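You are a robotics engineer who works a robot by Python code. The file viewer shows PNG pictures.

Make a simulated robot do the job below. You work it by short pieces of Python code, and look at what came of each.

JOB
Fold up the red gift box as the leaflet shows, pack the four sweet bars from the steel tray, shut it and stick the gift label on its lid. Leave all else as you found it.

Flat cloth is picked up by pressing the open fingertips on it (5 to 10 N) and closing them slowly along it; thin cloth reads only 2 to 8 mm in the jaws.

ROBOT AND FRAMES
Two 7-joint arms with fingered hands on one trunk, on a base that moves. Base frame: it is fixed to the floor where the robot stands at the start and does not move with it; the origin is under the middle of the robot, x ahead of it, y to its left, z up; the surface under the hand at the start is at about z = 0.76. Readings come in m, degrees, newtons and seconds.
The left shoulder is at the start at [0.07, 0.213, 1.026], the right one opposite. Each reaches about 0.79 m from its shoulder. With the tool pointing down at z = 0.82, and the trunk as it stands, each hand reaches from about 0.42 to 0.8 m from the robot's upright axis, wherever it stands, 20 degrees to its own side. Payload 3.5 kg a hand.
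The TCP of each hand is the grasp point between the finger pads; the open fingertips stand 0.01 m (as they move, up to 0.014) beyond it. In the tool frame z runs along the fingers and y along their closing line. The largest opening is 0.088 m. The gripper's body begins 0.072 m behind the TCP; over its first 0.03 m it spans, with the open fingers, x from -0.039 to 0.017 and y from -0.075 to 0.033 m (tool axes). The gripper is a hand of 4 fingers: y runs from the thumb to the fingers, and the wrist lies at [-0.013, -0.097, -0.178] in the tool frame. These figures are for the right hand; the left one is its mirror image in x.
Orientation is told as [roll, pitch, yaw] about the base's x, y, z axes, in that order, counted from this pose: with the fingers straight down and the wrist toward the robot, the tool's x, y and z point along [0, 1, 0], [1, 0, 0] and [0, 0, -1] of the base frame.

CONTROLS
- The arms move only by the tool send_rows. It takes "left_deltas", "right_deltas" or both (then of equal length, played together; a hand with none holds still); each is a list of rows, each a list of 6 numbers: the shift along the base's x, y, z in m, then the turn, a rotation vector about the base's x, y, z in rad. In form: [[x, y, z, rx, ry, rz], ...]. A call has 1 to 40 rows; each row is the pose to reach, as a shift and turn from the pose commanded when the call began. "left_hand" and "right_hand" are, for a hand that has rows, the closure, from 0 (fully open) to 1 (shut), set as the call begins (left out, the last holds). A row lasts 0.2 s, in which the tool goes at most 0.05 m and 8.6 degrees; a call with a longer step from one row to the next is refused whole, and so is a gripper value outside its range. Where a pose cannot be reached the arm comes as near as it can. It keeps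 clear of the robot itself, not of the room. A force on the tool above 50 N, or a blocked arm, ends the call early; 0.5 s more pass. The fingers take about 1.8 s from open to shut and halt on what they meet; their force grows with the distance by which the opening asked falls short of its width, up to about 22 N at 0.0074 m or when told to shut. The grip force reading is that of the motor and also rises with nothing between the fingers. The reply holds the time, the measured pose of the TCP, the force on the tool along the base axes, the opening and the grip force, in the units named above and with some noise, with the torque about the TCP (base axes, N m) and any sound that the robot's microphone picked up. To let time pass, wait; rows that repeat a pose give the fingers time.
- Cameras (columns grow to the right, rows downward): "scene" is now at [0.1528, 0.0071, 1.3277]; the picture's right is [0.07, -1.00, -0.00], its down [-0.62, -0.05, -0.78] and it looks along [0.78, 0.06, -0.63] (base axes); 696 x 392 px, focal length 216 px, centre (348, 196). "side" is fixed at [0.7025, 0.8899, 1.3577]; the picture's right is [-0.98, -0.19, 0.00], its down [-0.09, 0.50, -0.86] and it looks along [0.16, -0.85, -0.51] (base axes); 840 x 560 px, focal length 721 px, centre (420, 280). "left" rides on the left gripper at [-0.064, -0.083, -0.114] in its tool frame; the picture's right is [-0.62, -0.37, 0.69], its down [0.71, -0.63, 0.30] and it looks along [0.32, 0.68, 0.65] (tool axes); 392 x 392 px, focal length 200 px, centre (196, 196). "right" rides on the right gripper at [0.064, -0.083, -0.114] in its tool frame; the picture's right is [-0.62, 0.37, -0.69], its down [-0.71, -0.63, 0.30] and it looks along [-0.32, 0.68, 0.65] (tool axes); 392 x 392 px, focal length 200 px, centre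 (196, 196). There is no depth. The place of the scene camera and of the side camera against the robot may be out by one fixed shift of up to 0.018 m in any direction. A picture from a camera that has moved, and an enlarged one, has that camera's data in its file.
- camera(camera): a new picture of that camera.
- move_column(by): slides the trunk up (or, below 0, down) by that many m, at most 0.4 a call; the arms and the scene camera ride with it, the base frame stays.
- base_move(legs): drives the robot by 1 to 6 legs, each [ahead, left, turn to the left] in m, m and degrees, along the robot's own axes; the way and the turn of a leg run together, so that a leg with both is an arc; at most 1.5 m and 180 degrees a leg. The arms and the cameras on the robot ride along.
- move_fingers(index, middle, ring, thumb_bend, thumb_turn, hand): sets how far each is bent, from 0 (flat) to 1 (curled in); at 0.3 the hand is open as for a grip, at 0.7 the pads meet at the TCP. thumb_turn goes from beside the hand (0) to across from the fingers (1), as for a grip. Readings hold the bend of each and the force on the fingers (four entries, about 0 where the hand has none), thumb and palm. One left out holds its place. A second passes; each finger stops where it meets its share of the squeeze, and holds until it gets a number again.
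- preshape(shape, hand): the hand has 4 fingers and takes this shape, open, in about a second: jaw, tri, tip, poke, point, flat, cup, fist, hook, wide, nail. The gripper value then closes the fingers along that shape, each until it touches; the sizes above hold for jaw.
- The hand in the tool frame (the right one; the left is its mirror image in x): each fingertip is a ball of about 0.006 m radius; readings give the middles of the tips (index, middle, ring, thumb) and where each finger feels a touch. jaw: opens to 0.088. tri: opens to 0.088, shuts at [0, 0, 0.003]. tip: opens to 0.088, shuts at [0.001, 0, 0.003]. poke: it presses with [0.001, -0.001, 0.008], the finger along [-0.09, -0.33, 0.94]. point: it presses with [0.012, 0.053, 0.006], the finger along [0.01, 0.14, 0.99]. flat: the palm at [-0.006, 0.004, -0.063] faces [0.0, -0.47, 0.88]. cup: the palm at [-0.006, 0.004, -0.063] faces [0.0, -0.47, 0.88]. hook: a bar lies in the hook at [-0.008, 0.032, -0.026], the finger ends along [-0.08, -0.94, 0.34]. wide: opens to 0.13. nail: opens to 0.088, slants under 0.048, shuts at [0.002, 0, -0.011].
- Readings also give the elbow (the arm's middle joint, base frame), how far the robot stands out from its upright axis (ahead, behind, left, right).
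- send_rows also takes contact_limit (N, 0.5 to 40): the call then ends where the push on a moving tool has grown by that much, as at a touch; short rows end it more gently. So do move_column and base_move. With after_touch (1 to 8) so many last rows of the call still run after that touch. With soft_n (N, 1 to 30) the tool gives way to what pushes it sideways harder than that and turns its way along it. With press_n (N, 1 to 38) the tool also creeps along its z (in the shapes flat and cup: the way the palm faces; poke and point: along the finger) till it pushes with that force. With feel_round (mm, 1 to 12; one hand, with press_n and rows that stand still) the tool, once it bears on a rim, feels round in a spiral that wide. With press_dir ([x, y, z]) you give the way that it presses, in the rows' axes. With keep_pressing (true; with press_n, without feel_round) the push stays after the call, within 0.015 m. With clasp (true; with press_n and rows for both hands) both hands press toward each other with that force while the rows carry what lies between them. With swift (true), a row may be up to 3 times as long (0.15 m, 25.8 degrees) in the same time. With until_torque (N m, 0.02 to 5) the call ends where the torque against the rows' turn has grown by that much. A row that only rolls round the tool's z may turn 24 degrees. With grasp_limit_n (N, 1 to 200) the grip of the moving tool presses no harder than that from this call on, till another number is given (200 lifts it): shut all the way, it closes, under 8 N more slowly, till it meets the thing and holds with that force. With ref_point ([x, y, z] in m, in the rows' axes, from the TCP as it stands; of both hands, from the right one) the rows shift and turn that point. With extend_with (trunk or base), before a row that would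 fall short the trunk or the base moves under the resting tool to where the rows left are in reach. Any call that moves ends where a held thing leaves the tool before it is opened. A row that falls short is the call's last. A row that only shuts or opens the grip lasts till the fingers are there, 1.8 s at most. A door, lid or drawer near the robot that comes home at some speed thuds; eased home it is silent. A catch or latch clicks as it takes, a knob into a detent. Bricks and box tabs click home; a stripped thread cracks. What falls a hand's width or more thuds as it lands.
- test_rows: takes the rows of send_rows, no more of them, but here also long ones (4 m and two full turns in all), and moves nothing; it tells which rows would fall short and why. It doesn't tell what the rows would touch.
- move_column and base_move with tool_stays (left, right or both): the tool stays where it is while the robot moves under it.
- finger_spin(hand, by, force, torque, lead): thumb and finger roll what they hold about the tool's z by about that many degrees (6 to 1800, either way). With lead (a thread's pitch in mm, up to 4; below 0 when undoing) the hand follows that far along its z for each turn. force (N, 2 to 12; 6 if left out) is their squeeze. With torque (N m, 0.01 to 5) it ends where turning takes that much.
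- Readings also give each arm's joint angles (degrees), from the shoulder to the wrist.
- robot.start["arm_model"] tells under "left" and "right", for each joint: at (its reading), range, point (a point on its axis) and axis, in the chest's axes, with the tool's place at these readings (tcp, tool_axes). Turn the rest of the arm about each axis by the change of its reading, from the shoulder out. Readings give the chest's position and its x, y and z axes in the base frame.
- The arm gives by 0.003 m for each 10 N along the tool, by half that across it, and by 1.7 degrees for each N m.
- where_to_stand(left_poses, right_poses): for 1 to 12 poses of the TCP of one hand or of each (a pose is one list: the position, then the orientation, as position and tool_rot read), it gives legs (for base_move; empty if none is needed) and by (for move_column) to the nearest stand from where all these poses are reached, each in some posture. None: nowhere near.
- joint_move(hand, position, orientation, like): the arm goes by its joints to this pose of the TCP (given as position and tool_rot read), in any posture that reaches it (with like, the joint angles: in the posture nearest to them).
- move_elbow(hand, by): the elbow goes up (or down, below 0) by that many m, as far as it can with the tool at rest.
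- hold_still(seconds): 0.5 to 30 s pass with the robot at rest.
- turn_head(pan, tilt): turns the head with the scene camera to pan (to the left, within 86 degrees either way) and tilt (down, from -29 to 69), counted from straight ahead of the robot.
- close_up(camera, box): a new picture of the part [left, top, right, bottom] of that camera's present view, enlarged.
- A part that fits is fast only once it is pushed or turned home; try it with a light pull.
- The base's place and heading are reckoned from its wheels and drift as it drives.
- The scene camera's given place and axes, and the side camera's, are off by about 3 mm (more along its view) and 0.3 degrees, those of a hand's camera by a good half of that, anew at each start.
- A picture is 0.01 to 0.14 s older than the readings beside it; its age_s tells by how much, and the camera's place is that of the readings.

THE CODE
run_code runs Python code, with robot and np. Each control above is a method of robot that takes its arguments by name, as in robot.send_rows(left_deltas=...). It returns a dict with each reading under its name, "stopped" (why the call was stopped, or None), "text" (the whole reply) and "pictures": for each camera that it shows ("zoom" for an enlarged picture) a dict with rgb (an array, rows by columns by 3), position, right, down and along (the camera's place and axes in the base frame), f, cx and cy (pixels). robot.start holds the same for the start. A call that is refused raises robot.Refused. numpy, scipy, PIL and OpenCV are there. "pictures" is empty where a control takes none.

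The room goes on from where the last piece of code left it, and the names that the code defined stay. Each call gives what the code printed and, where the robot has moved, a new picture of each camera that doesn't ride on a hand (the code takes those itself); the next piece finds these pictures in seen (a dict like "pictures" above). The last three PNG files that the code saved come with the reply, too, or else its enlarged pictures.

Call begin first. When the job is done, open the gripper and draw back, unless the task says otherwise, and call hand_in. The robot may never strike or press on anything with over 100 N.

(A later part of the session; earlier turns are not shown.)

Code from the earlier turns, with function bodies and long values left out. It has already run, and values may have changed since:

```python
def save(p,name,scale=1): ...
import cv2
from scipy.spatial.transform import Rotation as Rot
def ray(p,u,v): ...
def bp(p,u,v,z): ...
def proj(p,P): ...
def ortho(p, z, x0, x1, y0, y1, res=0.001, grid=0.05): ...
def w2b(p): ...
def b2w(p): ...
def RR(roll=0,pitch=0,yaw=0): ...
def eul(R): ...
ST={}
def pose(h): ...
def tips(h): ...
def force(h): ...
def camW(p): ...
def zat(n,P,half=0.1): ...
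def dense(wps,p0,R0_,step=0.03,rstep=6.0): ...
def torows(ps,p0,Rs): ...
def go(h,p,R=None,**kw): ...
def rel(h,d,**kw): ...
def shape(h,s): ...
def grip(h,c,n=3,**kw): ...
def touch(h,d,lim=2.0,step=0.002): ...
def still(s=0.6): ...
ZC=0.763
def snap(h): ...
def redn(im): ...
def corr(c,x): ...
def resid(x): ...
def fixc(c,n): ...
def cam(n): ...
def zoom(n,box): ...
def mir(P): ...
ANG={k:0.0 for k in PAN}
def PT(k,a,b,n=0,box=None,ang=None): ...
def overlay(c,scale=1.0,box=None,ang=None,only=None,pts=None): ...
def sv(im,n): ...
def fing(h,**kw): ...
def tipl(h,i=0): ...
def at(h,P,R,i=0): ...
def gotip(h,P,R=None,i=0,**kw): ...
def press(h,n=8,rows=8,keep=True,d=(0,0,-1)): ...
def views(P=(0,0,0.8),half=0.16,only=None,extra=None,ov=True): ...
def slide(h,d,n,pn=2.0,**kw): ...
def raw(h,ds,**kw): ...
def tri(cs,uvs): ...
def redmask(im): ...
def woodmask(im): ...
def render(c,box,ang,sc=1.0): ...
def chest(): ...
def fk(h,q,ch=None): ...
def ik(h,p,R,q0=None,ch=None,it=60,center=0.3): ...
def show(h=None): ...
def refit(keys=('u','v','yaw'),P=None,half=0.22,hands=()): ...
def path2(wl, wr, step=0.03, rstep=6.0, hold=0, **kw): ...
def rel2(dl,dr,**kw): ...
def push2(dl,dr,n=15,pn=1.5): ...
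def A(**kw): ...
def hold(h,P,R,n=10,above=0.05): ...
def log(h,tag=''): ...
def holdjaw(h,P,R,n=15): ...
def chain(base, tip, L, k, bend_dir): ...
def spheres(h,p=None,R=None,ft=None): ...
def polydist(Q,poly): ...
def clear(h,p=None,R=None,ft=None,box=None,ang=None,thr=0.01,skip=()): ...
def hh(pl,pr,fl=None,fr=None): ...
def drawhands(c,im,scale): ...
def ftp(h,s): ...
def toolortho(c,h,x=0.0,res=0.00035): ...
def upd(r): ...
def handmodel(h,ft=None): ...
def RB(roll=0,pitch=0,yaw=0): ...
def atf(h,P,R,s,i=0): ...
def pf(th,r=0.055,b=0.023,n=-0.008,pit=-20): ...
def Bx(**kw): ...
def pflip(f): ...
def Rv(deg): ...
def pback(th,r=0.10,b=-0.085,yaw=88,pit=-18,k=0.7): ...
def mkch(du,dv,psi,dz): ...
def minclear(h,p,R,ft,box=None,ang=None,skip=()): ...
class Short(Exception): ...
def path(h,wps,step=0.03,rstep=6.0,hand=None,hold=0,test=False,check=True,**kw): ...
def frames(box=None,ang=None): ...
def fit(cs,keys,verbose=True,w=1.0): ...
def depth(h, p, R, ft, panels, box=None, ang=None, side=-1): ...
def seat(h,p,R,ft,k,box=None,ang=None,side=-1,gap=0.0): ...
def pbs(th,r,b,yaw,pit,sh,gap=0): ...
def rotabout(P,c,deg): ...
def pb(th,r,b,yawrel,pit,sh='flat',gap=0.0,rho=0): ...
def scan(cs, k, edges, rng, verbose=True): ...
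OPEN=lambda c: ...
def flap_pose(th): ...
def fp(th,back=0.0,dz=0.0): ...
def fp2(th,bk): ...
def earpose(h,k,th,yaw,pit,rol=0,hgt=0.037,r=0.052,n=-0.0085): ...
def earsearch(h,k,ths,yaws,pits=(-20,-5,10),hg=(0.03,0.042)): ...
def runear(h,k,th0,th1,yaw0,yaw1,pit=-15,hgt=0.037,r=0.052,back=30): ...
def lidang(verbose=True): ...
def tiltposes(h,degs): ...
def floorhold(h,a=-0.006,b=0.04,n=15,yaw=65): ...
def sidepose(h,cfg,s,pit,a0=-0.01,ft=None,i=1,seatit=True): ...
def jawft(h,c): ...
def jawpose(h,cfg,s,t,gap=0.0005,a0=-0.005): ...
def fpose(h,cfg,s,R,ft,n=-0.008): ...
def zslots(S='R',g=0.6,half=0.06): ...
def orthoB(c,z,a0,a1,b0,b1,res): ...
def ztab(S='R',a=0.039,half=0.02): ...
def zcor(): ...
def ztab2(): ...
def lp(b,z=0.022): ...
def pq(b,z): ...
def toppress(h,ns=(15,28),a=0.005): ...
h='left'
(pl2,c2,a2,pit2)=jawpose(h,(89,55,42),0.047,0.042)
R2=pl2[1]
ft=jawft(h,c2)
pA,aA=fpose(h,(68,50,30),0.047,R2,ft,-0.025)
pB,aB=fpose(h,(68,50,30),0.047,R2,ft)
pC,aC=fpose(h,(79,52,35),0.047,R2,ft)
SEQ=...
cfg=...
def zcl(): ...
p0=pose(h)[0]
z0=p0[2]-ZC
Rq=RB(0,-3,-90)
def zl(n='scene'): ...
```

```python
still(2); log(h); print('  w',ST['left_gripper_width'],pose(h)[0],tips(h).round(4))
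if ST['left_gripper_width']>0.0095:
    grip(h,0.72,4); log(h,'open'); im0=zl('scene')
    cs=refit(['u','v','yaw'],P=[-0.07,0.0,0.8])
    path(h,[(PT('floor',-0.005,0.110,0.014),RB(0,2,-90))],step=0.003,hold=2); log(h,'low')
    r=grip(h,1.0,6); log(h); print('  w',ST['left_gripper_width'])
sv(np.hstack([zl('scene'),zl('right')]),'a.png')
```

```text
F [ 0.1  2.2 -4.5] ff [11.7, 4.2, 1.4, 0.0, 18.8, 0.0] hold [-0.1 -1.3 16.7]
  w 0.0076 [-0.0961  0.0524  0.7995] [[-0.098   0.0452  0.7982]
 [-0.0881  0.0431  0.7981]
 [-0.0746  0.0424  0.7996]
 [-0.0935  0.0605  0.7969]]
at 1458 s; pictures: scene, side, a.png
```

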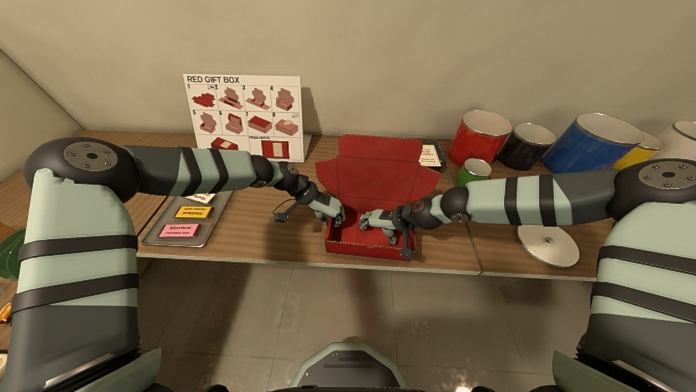

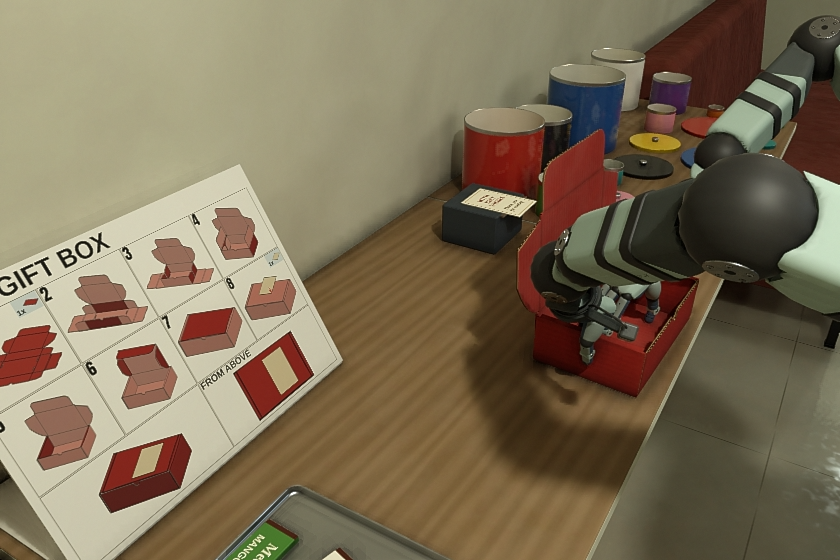

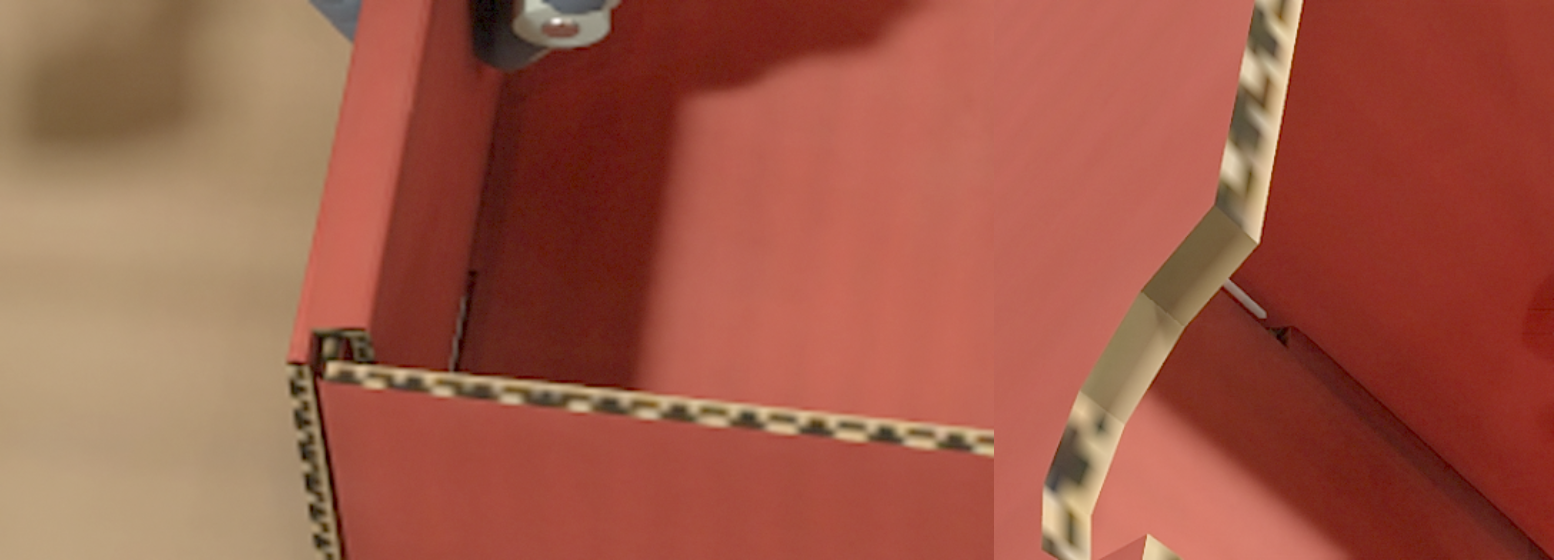

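```python
raw(h,[[0,0,-0.0015*i] for i in range(1,5)]); log(h)
grip(h,0.85,3); grip(h,0.5,4); log(h); im0=zl('scene')
rel(h,[0,0,0.08],step=0.012); rel(h,[0,0.08,0.0])
shape(h,'flat'); still(1.0)
ANG.update(SL=90,PL=88,IL=92)
cs=refit(['u','v','yaw'],P=[-0.07,-0.02,0.8])
im1=zl('scene')
sv(np.hstack([im1,zl('right')]),'a.png')
```

```text
F [-1.6  2.7 -0.2] ff [11.3, 5.3, 1.9, 0.1, 20.5, 0.1] hold [ 0.3 -0.2 15.7]
SOUND heard: click, click
 F [-0.6 -0.5 -0.4] ff [0.0, 0.0, 0.0, 0.0, 0.0, 0.0] hold [ 0.7 -0.6 16.4]
fit {'u': -0.1022, 'v': -0.0582, 'yaw': -6.1} 6692
at 1476 s; pictures: scene, side, a.png
```

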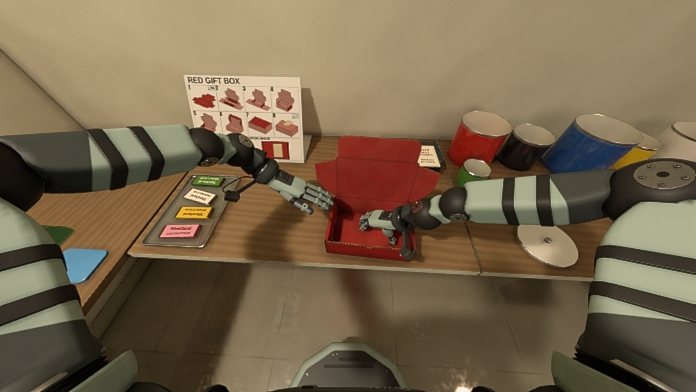

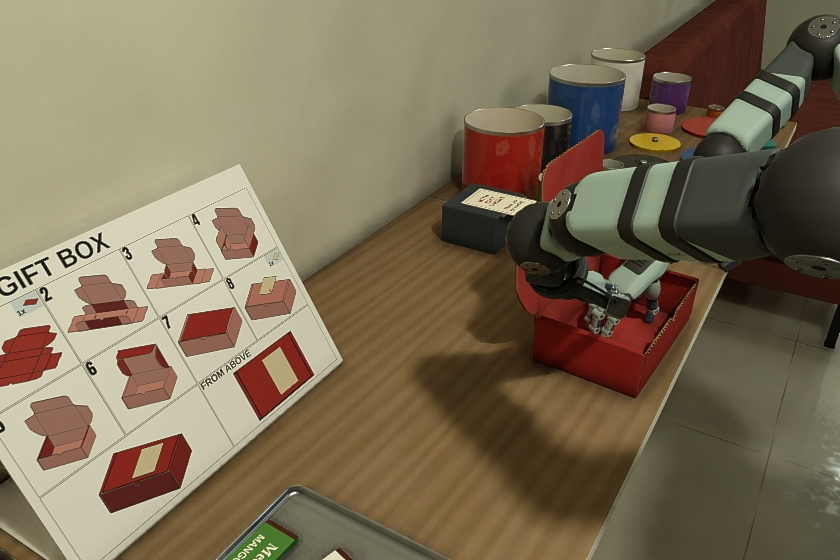

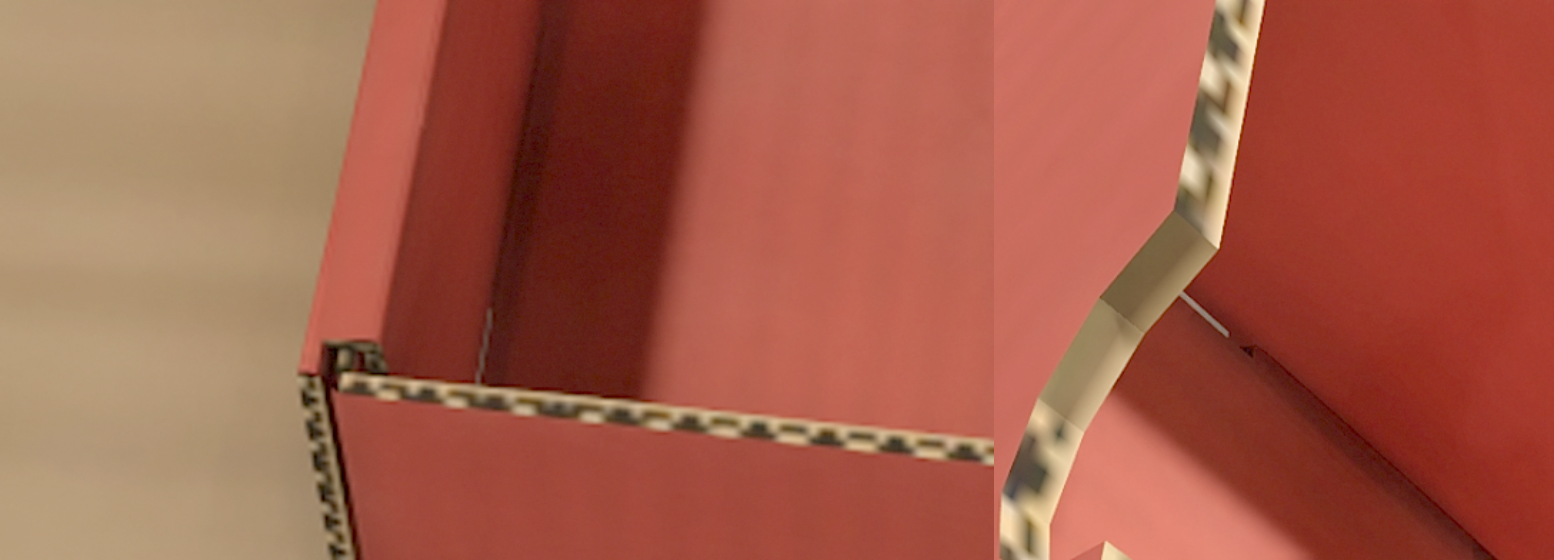

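```python
r=toppress('left',ns=(15,25))
raw('left',[[0,0,0.005*i] for i in range(1,9)]); log('left')
sv(np.hstack([zl('scene'),zl('right')]),'a.png')
rel('left',[0,0.10,0.06])
raw('right',[[0,0,0.005*i] for i in range(1,5)]); rel('right',[0,0,0.09])
go('right',[-0.12,-0.27,0.90],RR(0,0,70))
ANG.update(PL=92,IL=88,PR=92,IR=88)
go('left',[-0.16,0.25,0.93],RR(0,0,0)); shape('left','jaw'); grip('left',0.3)
cs=refit(['u','v','yaw','B','lid'],P=[-0.07,-0.04,0.82])
views(np.array([-0.08,-0.05,0.82]),0.17)
```

```text
stopped: stopped in row 16 (left hand): the force on the tool changed by as much as was asked; the 
15 F [-1.  -1.2 15.5] ff [7.2, 3.3, 5.0, 0.0, 0.1, 0.1] hold [ 3.2 -0.1 15.8]
25 F [-1.  -2.3 21.5] ff [12.2, 2.1, 8.0, 0.0, 0.1, 0.1] hold [ 3.4  0.3 15.5]
 F [ 1.2  0.5 -0.7] ff [0.0, 0.1, 0.1, 0.1, 0.0, 0.0] hold [ 1.6 -1.3 14.8]
fit {'u': -0.1021, 'v': -0.0578, 'yaw': -6.3, 'B': 88.7, 'lid': -2.7} 5597
at 1507 s; pictures: scene, side, a.png, b.png
```

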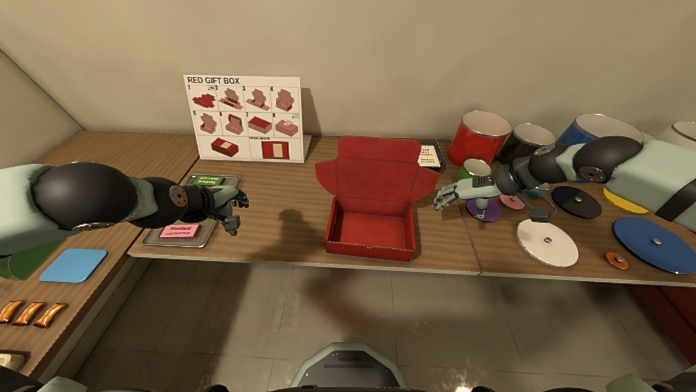

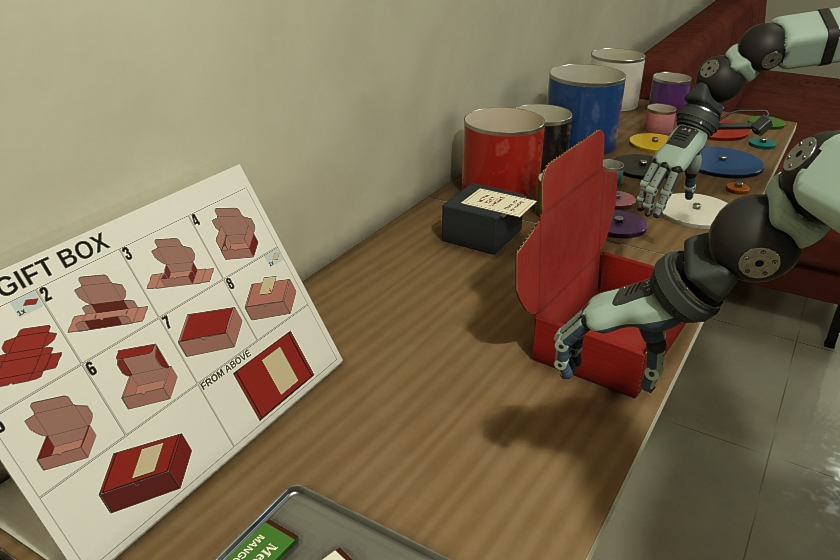

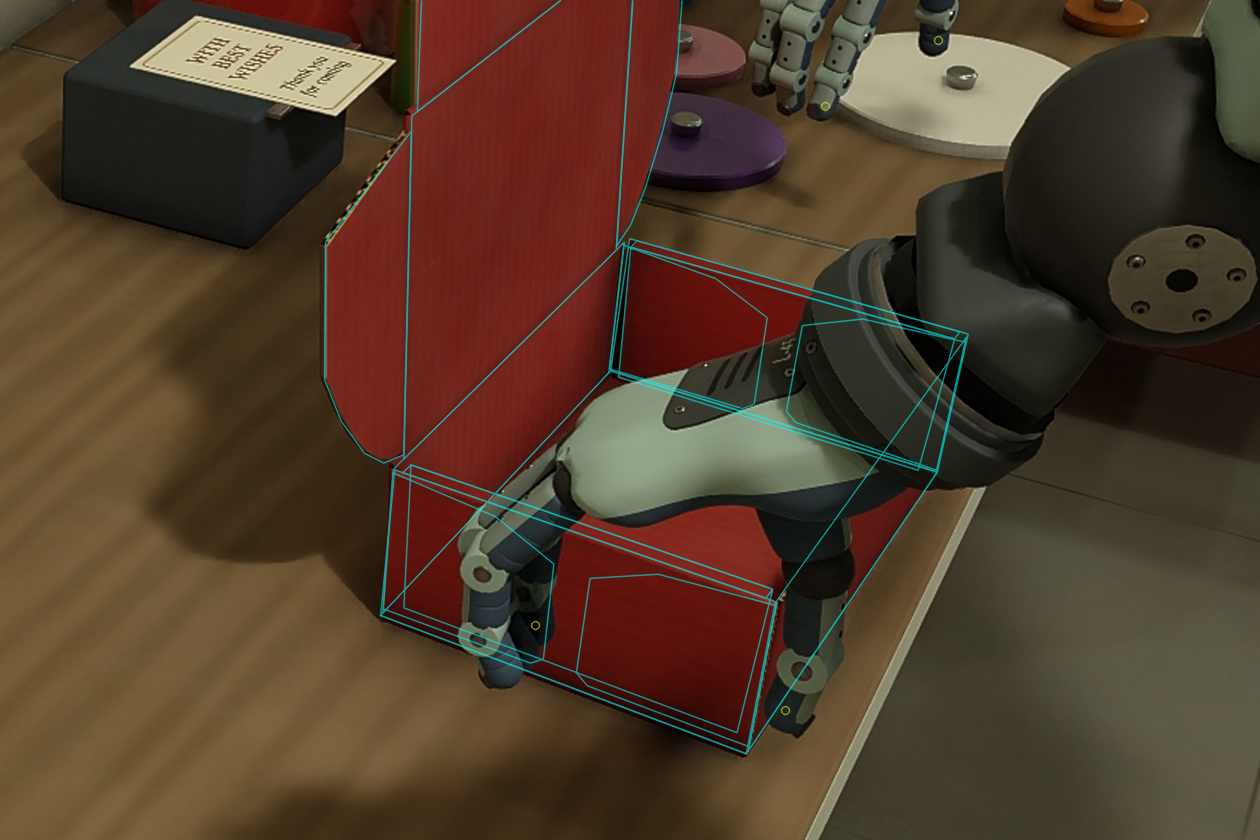

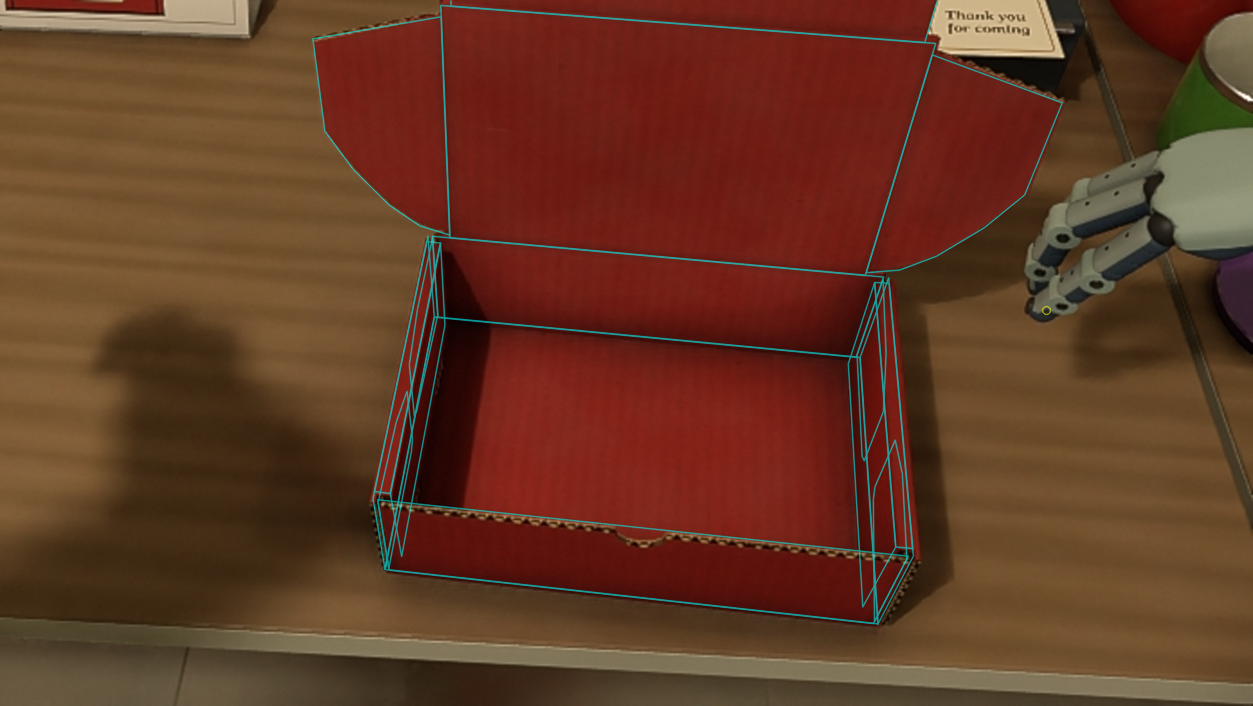

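```python
go('left',[-0.10,0.33,0.93],RR(0,0,-30))
cL=cam('left')
go('left',[-0.17,0.12,0.93],RR(0,0,-20))
cS=zat('scene',[-0.01,0.47,0.775],0.13)
c2=zoom('side',[150,460,450,560])
sv(cv2.resize(cS['rgb'],None,fx=2,fy=2,interpolation=cv2.INTER_CUBIC),'a.png')
sv(ortho(cS,0.776,-0.17,0.16,0.35,0.60,0.0003,0.02),'b.png')
sv(np.hstack([cv2.resize(cL['rgb'],None,fx=2,fy=2),cv2.resize(c2['rgb'],None,fx=784/c2['rgb'].shape[0]*0.999+0.001,fy=784/c2['rgb'].shape[0])[:784,:900]]),'c.png')
```

```text
at 1511 s; pictures: scene, side, a.png, b.png, c.png
```

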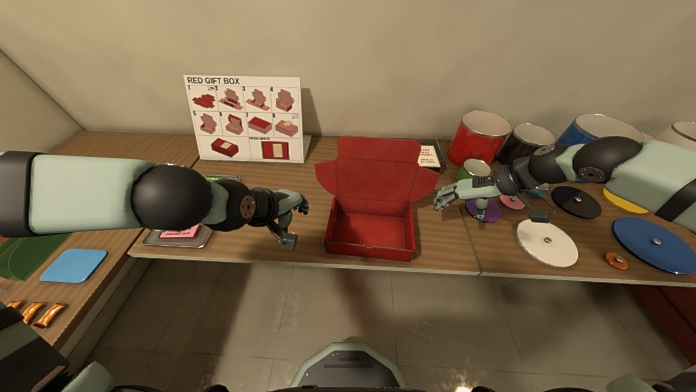

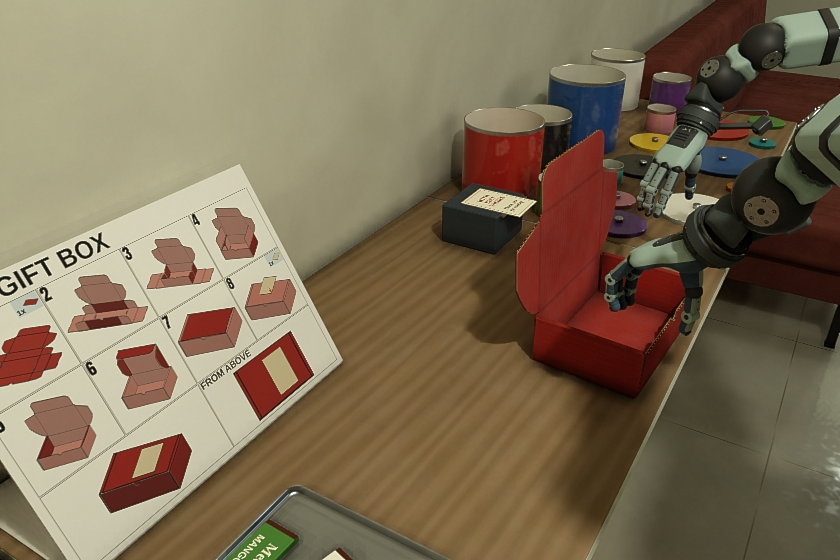

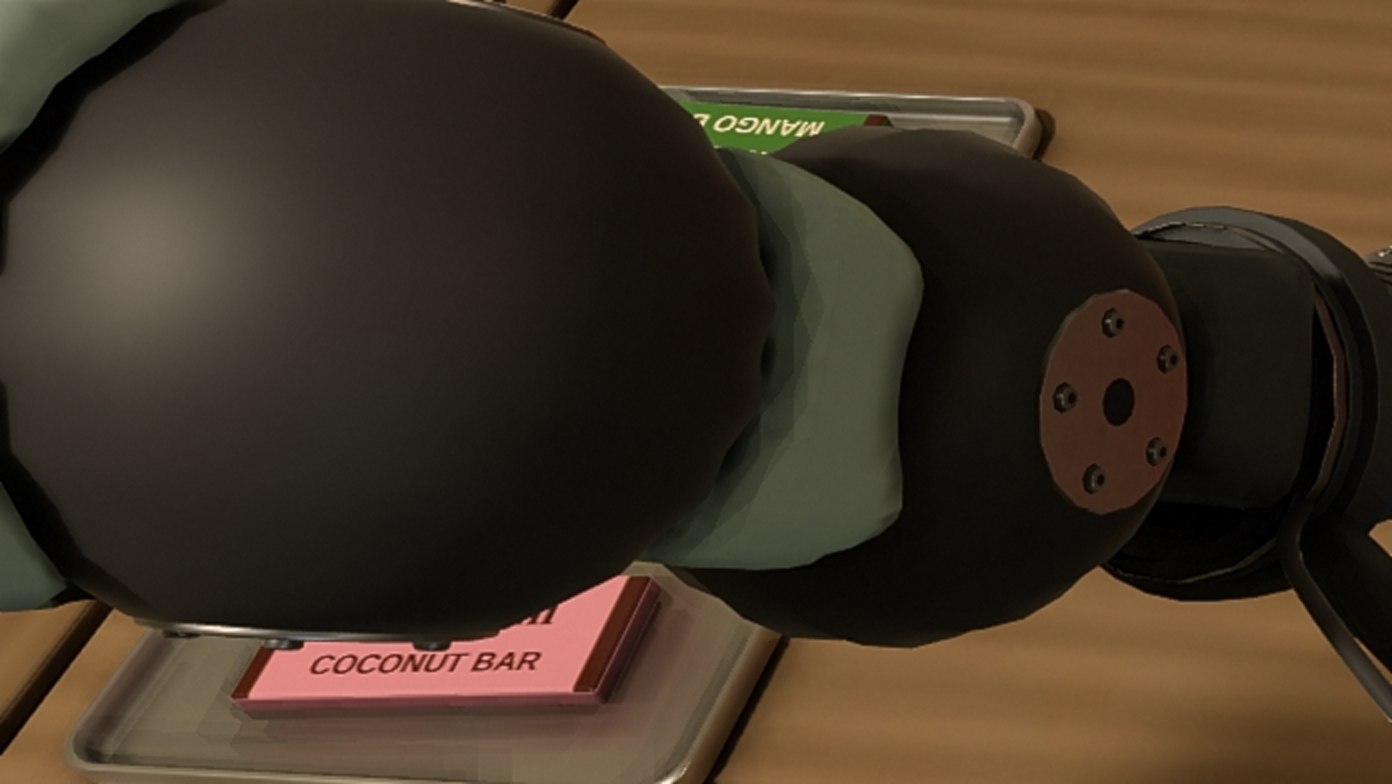

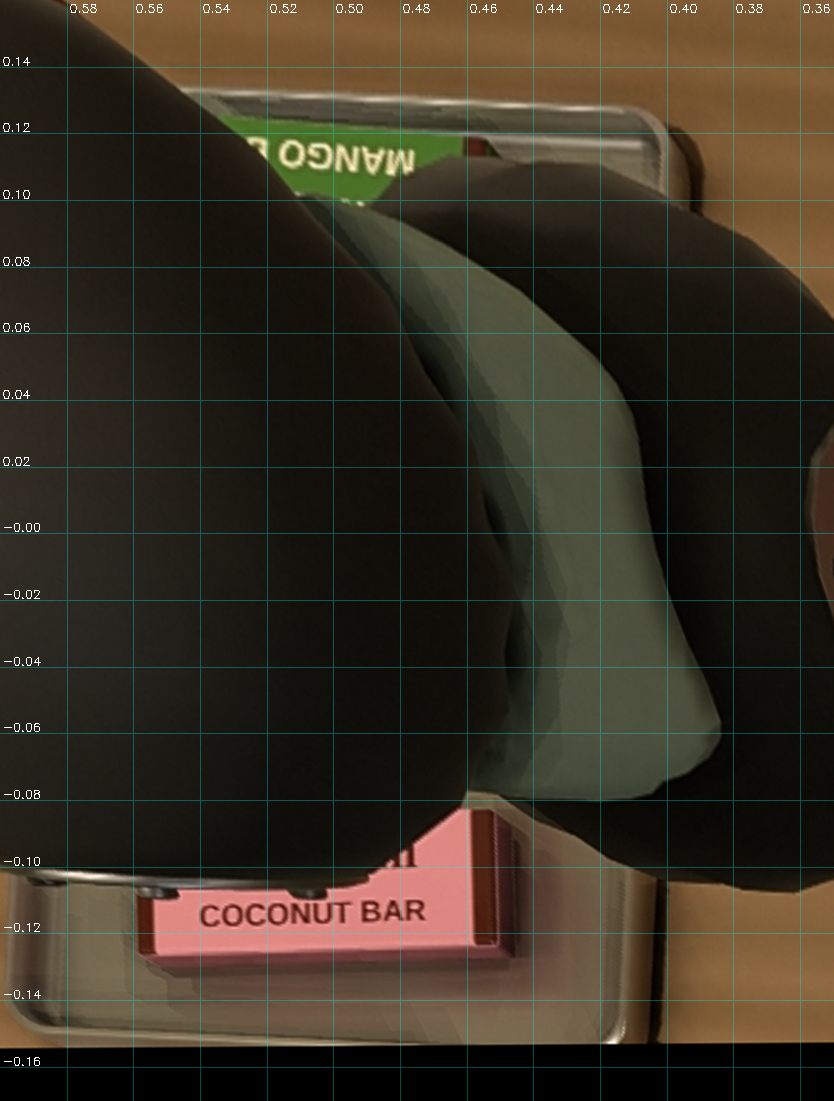

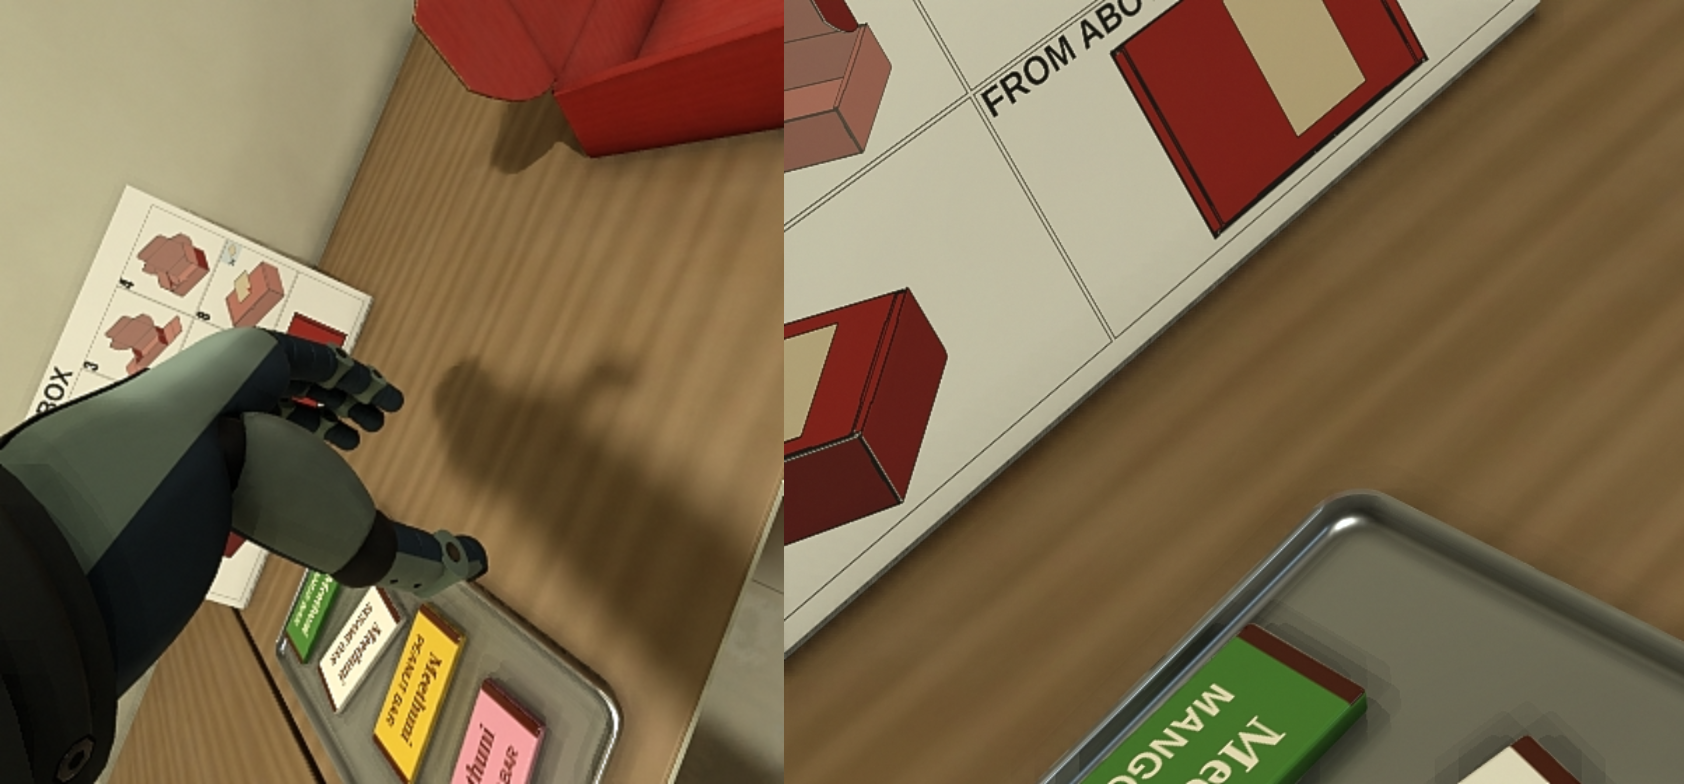

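```python
go('left',[-0.09,0.12,0.92],RR(0,0,-85))
cS=zat('scene',[-0.01,0.49,0.775],0.13)
print(np.round(ik('left',np.array([-0.07,0.50,0.88]),RR(0,15,0))[1:],3))
path('left',[([-0.10,0.33,0.92],RR(0,5,-30)),([-0.07,0.50,0.88],RR(0,15,0))],hold=2)
cL=cam('left')
sv(cv2.resize(cS['rgb'],None,fx=2,fy=2,interpolation=cv2.INTER_CUBIC),'a.png')
sv(np.hstack([ortho(cS,0.776,-0.17,0.16,0.38,0.62,0.0003,0.02),ortho(cL,0.776,-0.17,0.16,0.38,0.62,0.0003,0.02)]),'b.png')
sv(cv2.resize(cL['rgb'],None,fx=2,fy=2),'c.png')
```

```text
[ 0.     0.    30.504]
at 1518 s; pictures: scene, side, a.png, b.png, c.png
```

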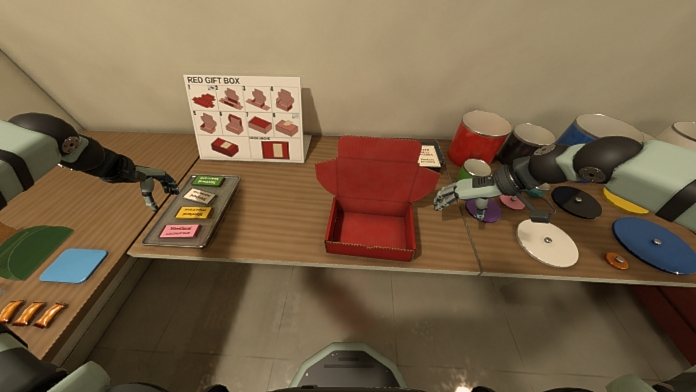

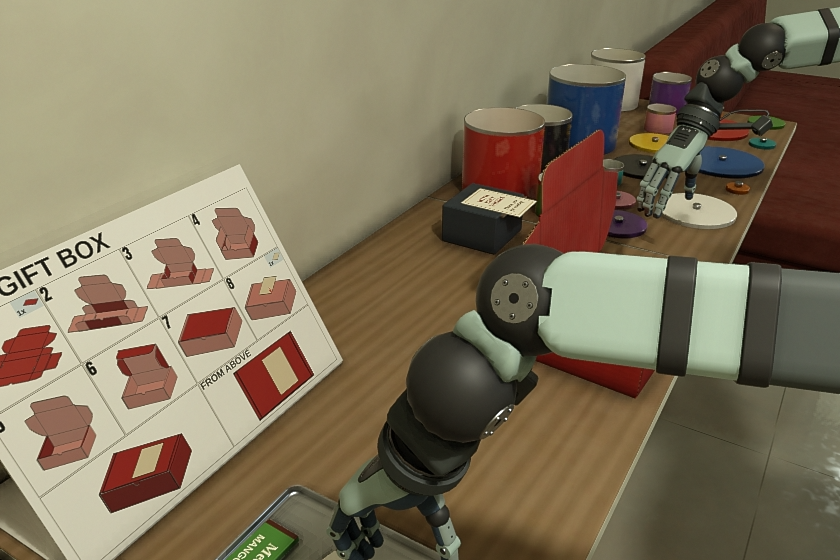

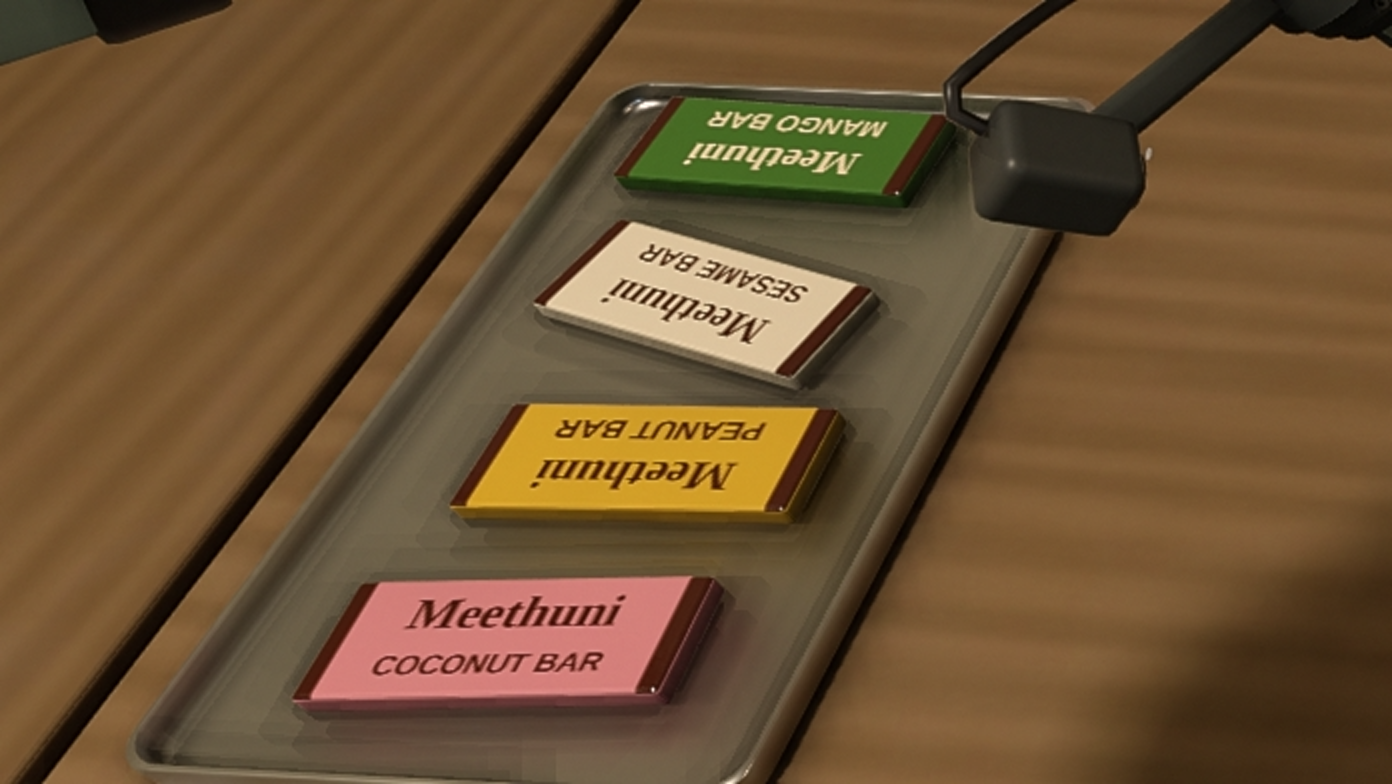

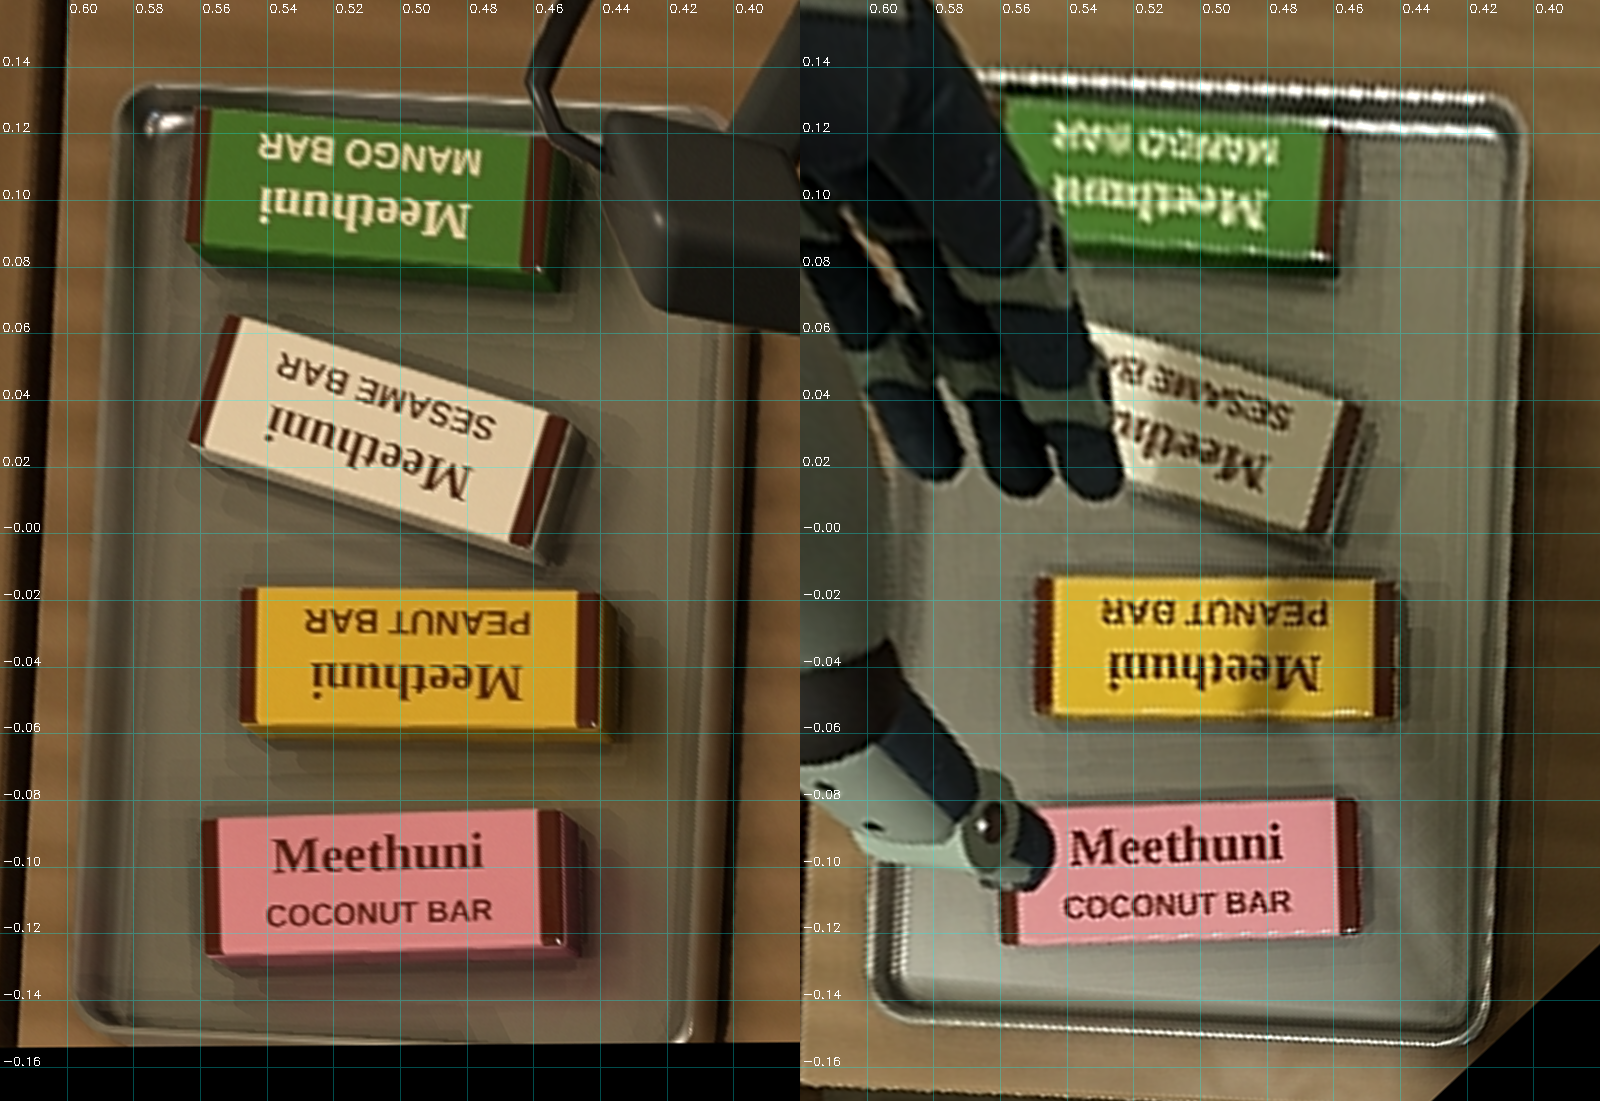

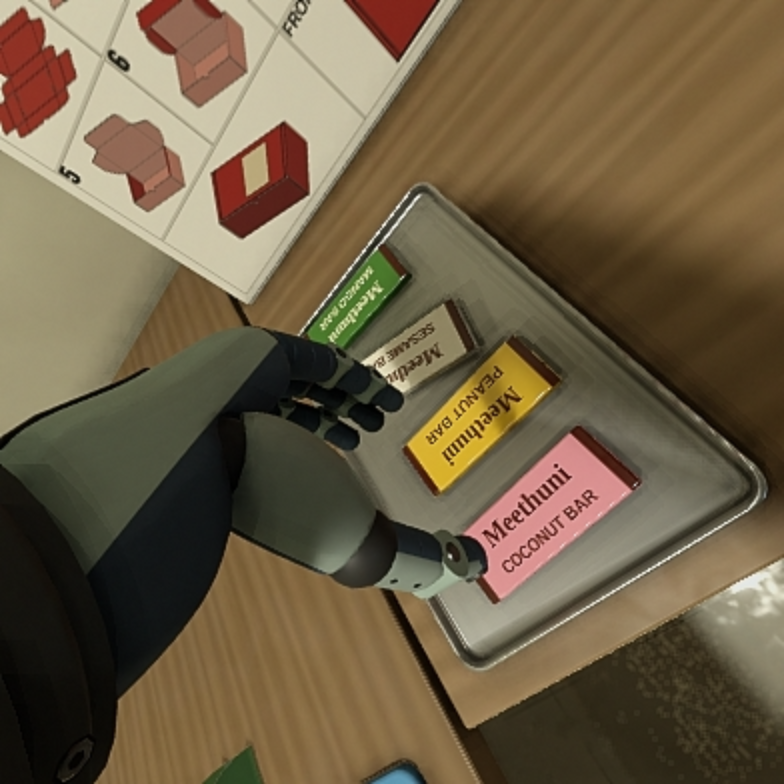

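```python
BARS={'pink':(-0.1015,0.506,1.6),'yellow':(-0.0350,0.4955,-0.5),'white':(0.033,0.5065,-16.6),'green':(0.106,0.509,-4.7)}
h='left'
def barpose(k,z,pit=-1.0,rol=2.5):
    u,v,y=BARS[k]; R=RR(rol,pit,y); c=np.array([u,v,z]); return c-R@np.array([0.004,0,0]),R
for k in BARS:
    print(k,[np.round(ik(h,*barpose(k,z))[1:],3) for z in (0.772,0.86)])
for b in (-0.03,0.03):
    R=RB(2.5,-1,-90); p=PT('floor',0.002,b,0.009); print(b,np.round(ik(h,p,R)[1:],3),clear(h,p,R,jawft(h,0.45),thr=0.03))
path(h,[barpose('pink',0.83)],hand=0.45); path(h,[barpose('pink',0.795)],step=0.012,hold=3)
print(tips(h).round(4))
def barview(k,z=0.773,res=0.0002):
    c=cam('left'); u,v,y=BARS[k]; im=ortho(c,z,u-0.06,u+0.06,v-0.08,v+0.08,res,0.02)
    R=Rot.from_euler('z',y,degrees=True).as_matrix()[:2,:2]
    P=np.array([[1,1],[1,-1],[-1,-1],[-1,1]])*[0.0207,0.0535]@R.T+[u,v]
    cv2.polylines(im,[np.round(np.stack([(v+0.08-P[:,1])/res,(u+0.06-P[:,0])/res],1)).astype(np.int32)],True,(0,0,255),1)
    for t in tips('left'): cv2.circle(im,(int((v+0.08-t[1])/res),int((u+0.06-t[0])/res)),int(0.006/res),(255,255,0),1)
    return np.hstack([im,cv2.resize(c['rgb'],(im.shape[0],im.shape[0]))])
sv(barview('pink'),'a.png')
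```

```text
pink [array([ 0.  ,  0.  , 40.83]), array([ 0.   ,  0.   , 21.149])]
yellow [array([ 0.   ,  0.   , 51.233]), array([ 0.   ,  0.   , 32.688])]
white [array([ 0.   ,  0.   , 48.432]), array([ 0.   ,  0.   , 50.309])]
green [array([0.012, 0.47 , 1.194]), array([0.003, 0.593, 7.569])]
-0.03 [ 0.     0.    29.519] {'floor': ('t3', 0), 'eBR': ('m1', 25), 'SR': ('m1', 28), 'IR': ('m1', 19), 'table': ('t3', 3)}
0.03 [ 0.     0.    36.945] {'floor': ('t3', 0), 'PL': ('wrist', 30), 'IL': ('t1', 28), 'table': ('t3', 3)}
[[-0.0744  0.4985  0.7917]
 [-0.0749  0.5122  0.7933]
 [-0.0749  0.5268  0.796 ]
 [-0.1356  0.502   0.7912]]
at 1521 s; pictures: scene, side, a.png
```

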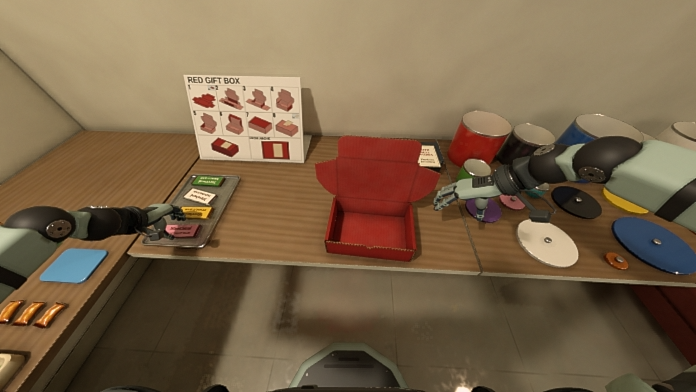

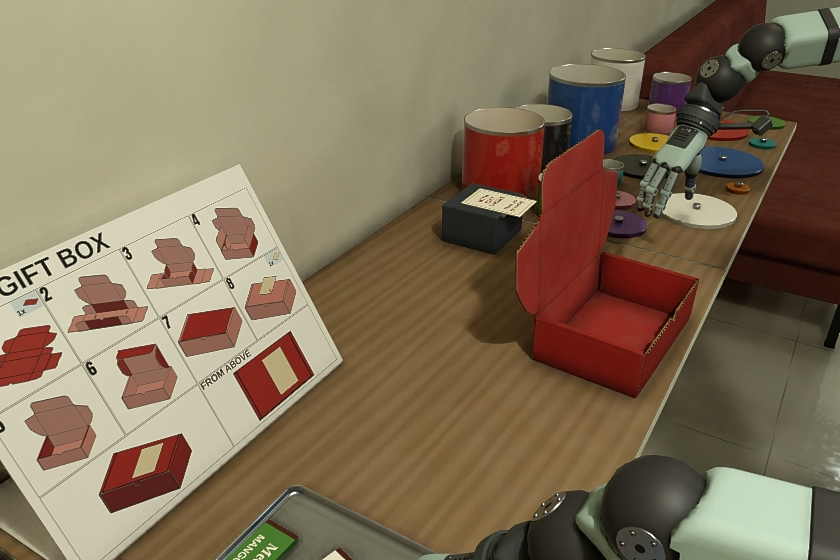

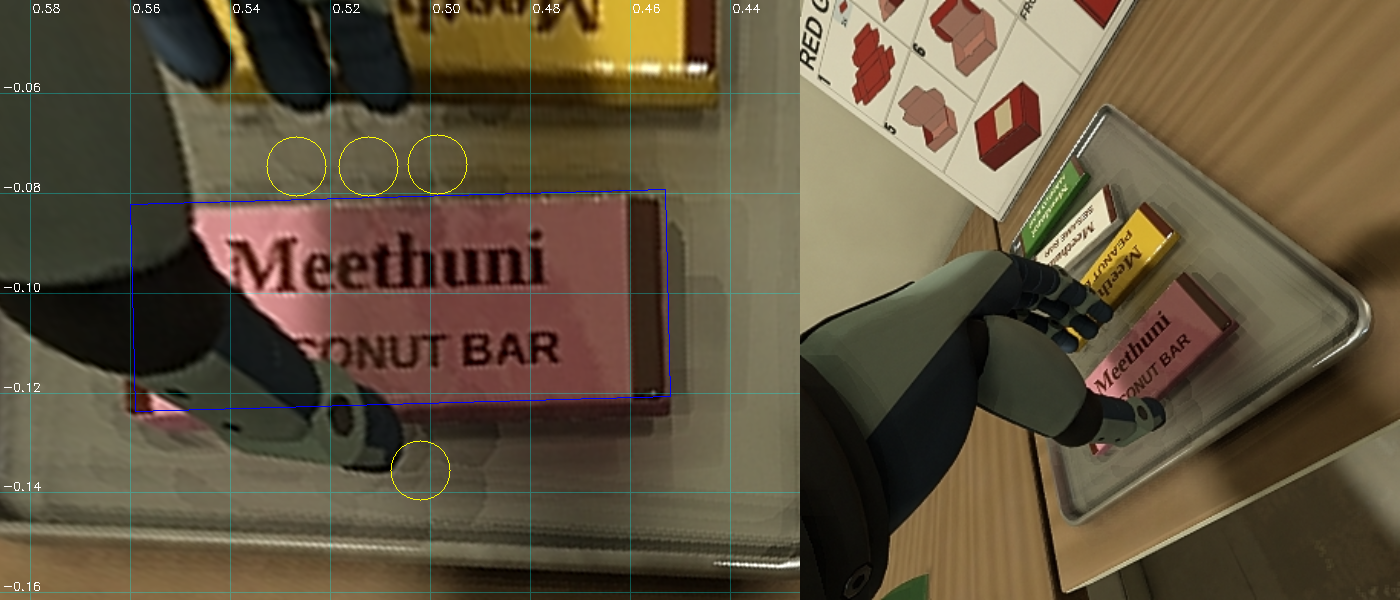

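```python
def center(k,z,rol=-2.5,pit=-0.5,off=(0,0)):
    u,v,y=BARS[k]; R=RR(rol,pit,y); T=np.array(ST['left_fingertips']); m=(T[:2].mean(0)+T[3])/2; m[0]=0.005
    return np.array([u+off[0],v+off[1],z])-R@m,R
def pick(k,c=0.43,off=(0,0)):
    h='left'
    path(h,[center(k,0.79,off=off)],hand=c,hold=3,step=0.02)
    path(h,[center(k,0.782,off=off)],hold=2,step=0.004); print('tips',tips(h).round(4).tolist())
    touch(h,[0,0,-0.02],2,0.001); zt=tips(h)[:,2]; print('down',zt.round(4),ST['left_finger forces'])
    if zt.min()>0.7735: print('landed high'); return False
    raw(h,[[0,0,0.0008]]*2)
    grip(h,0.75,5,grasp_limit_n=6); still(0.6); print('grip',ST['left_gripper_width'],ST['left_finger forces'])
    raw(h,[[0,0,0.003*i] for i in range(1,9)]); print('lift',ST['left_gripper_width'],ST['left_finger forces'],force(h).round(1))
    return True
ok=pick('pink')
sv(barview('pink',z=0.797),'a.png')
```

```text
tips [[-0.0697, 0.4949, 0.7821], [-0.0708, 0.5086, 0.7816], [-0.0716, 0.5237, 0.7835], [-0.1334, 0.4977, 0.7817]]
stopped: stopped in row 14 (left hand): the force on the tool changed by as much as was asked; the 
down [0.7714 0.771  0.7728 0.771 ] [0.0, 0.4, 0.0, 0.0, 0.0, 0.0]
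grip 0.0373 [3.7, 1.1, 1.0, 0.0, 6.0, 0.1]
lift 0.0373 [3.8, 1.2, 1.0, 0.0, 6.0, 0.0] [ 0.2 -0.2 -0.6]
at 1531 s; pictures: scene, side, a.png
```

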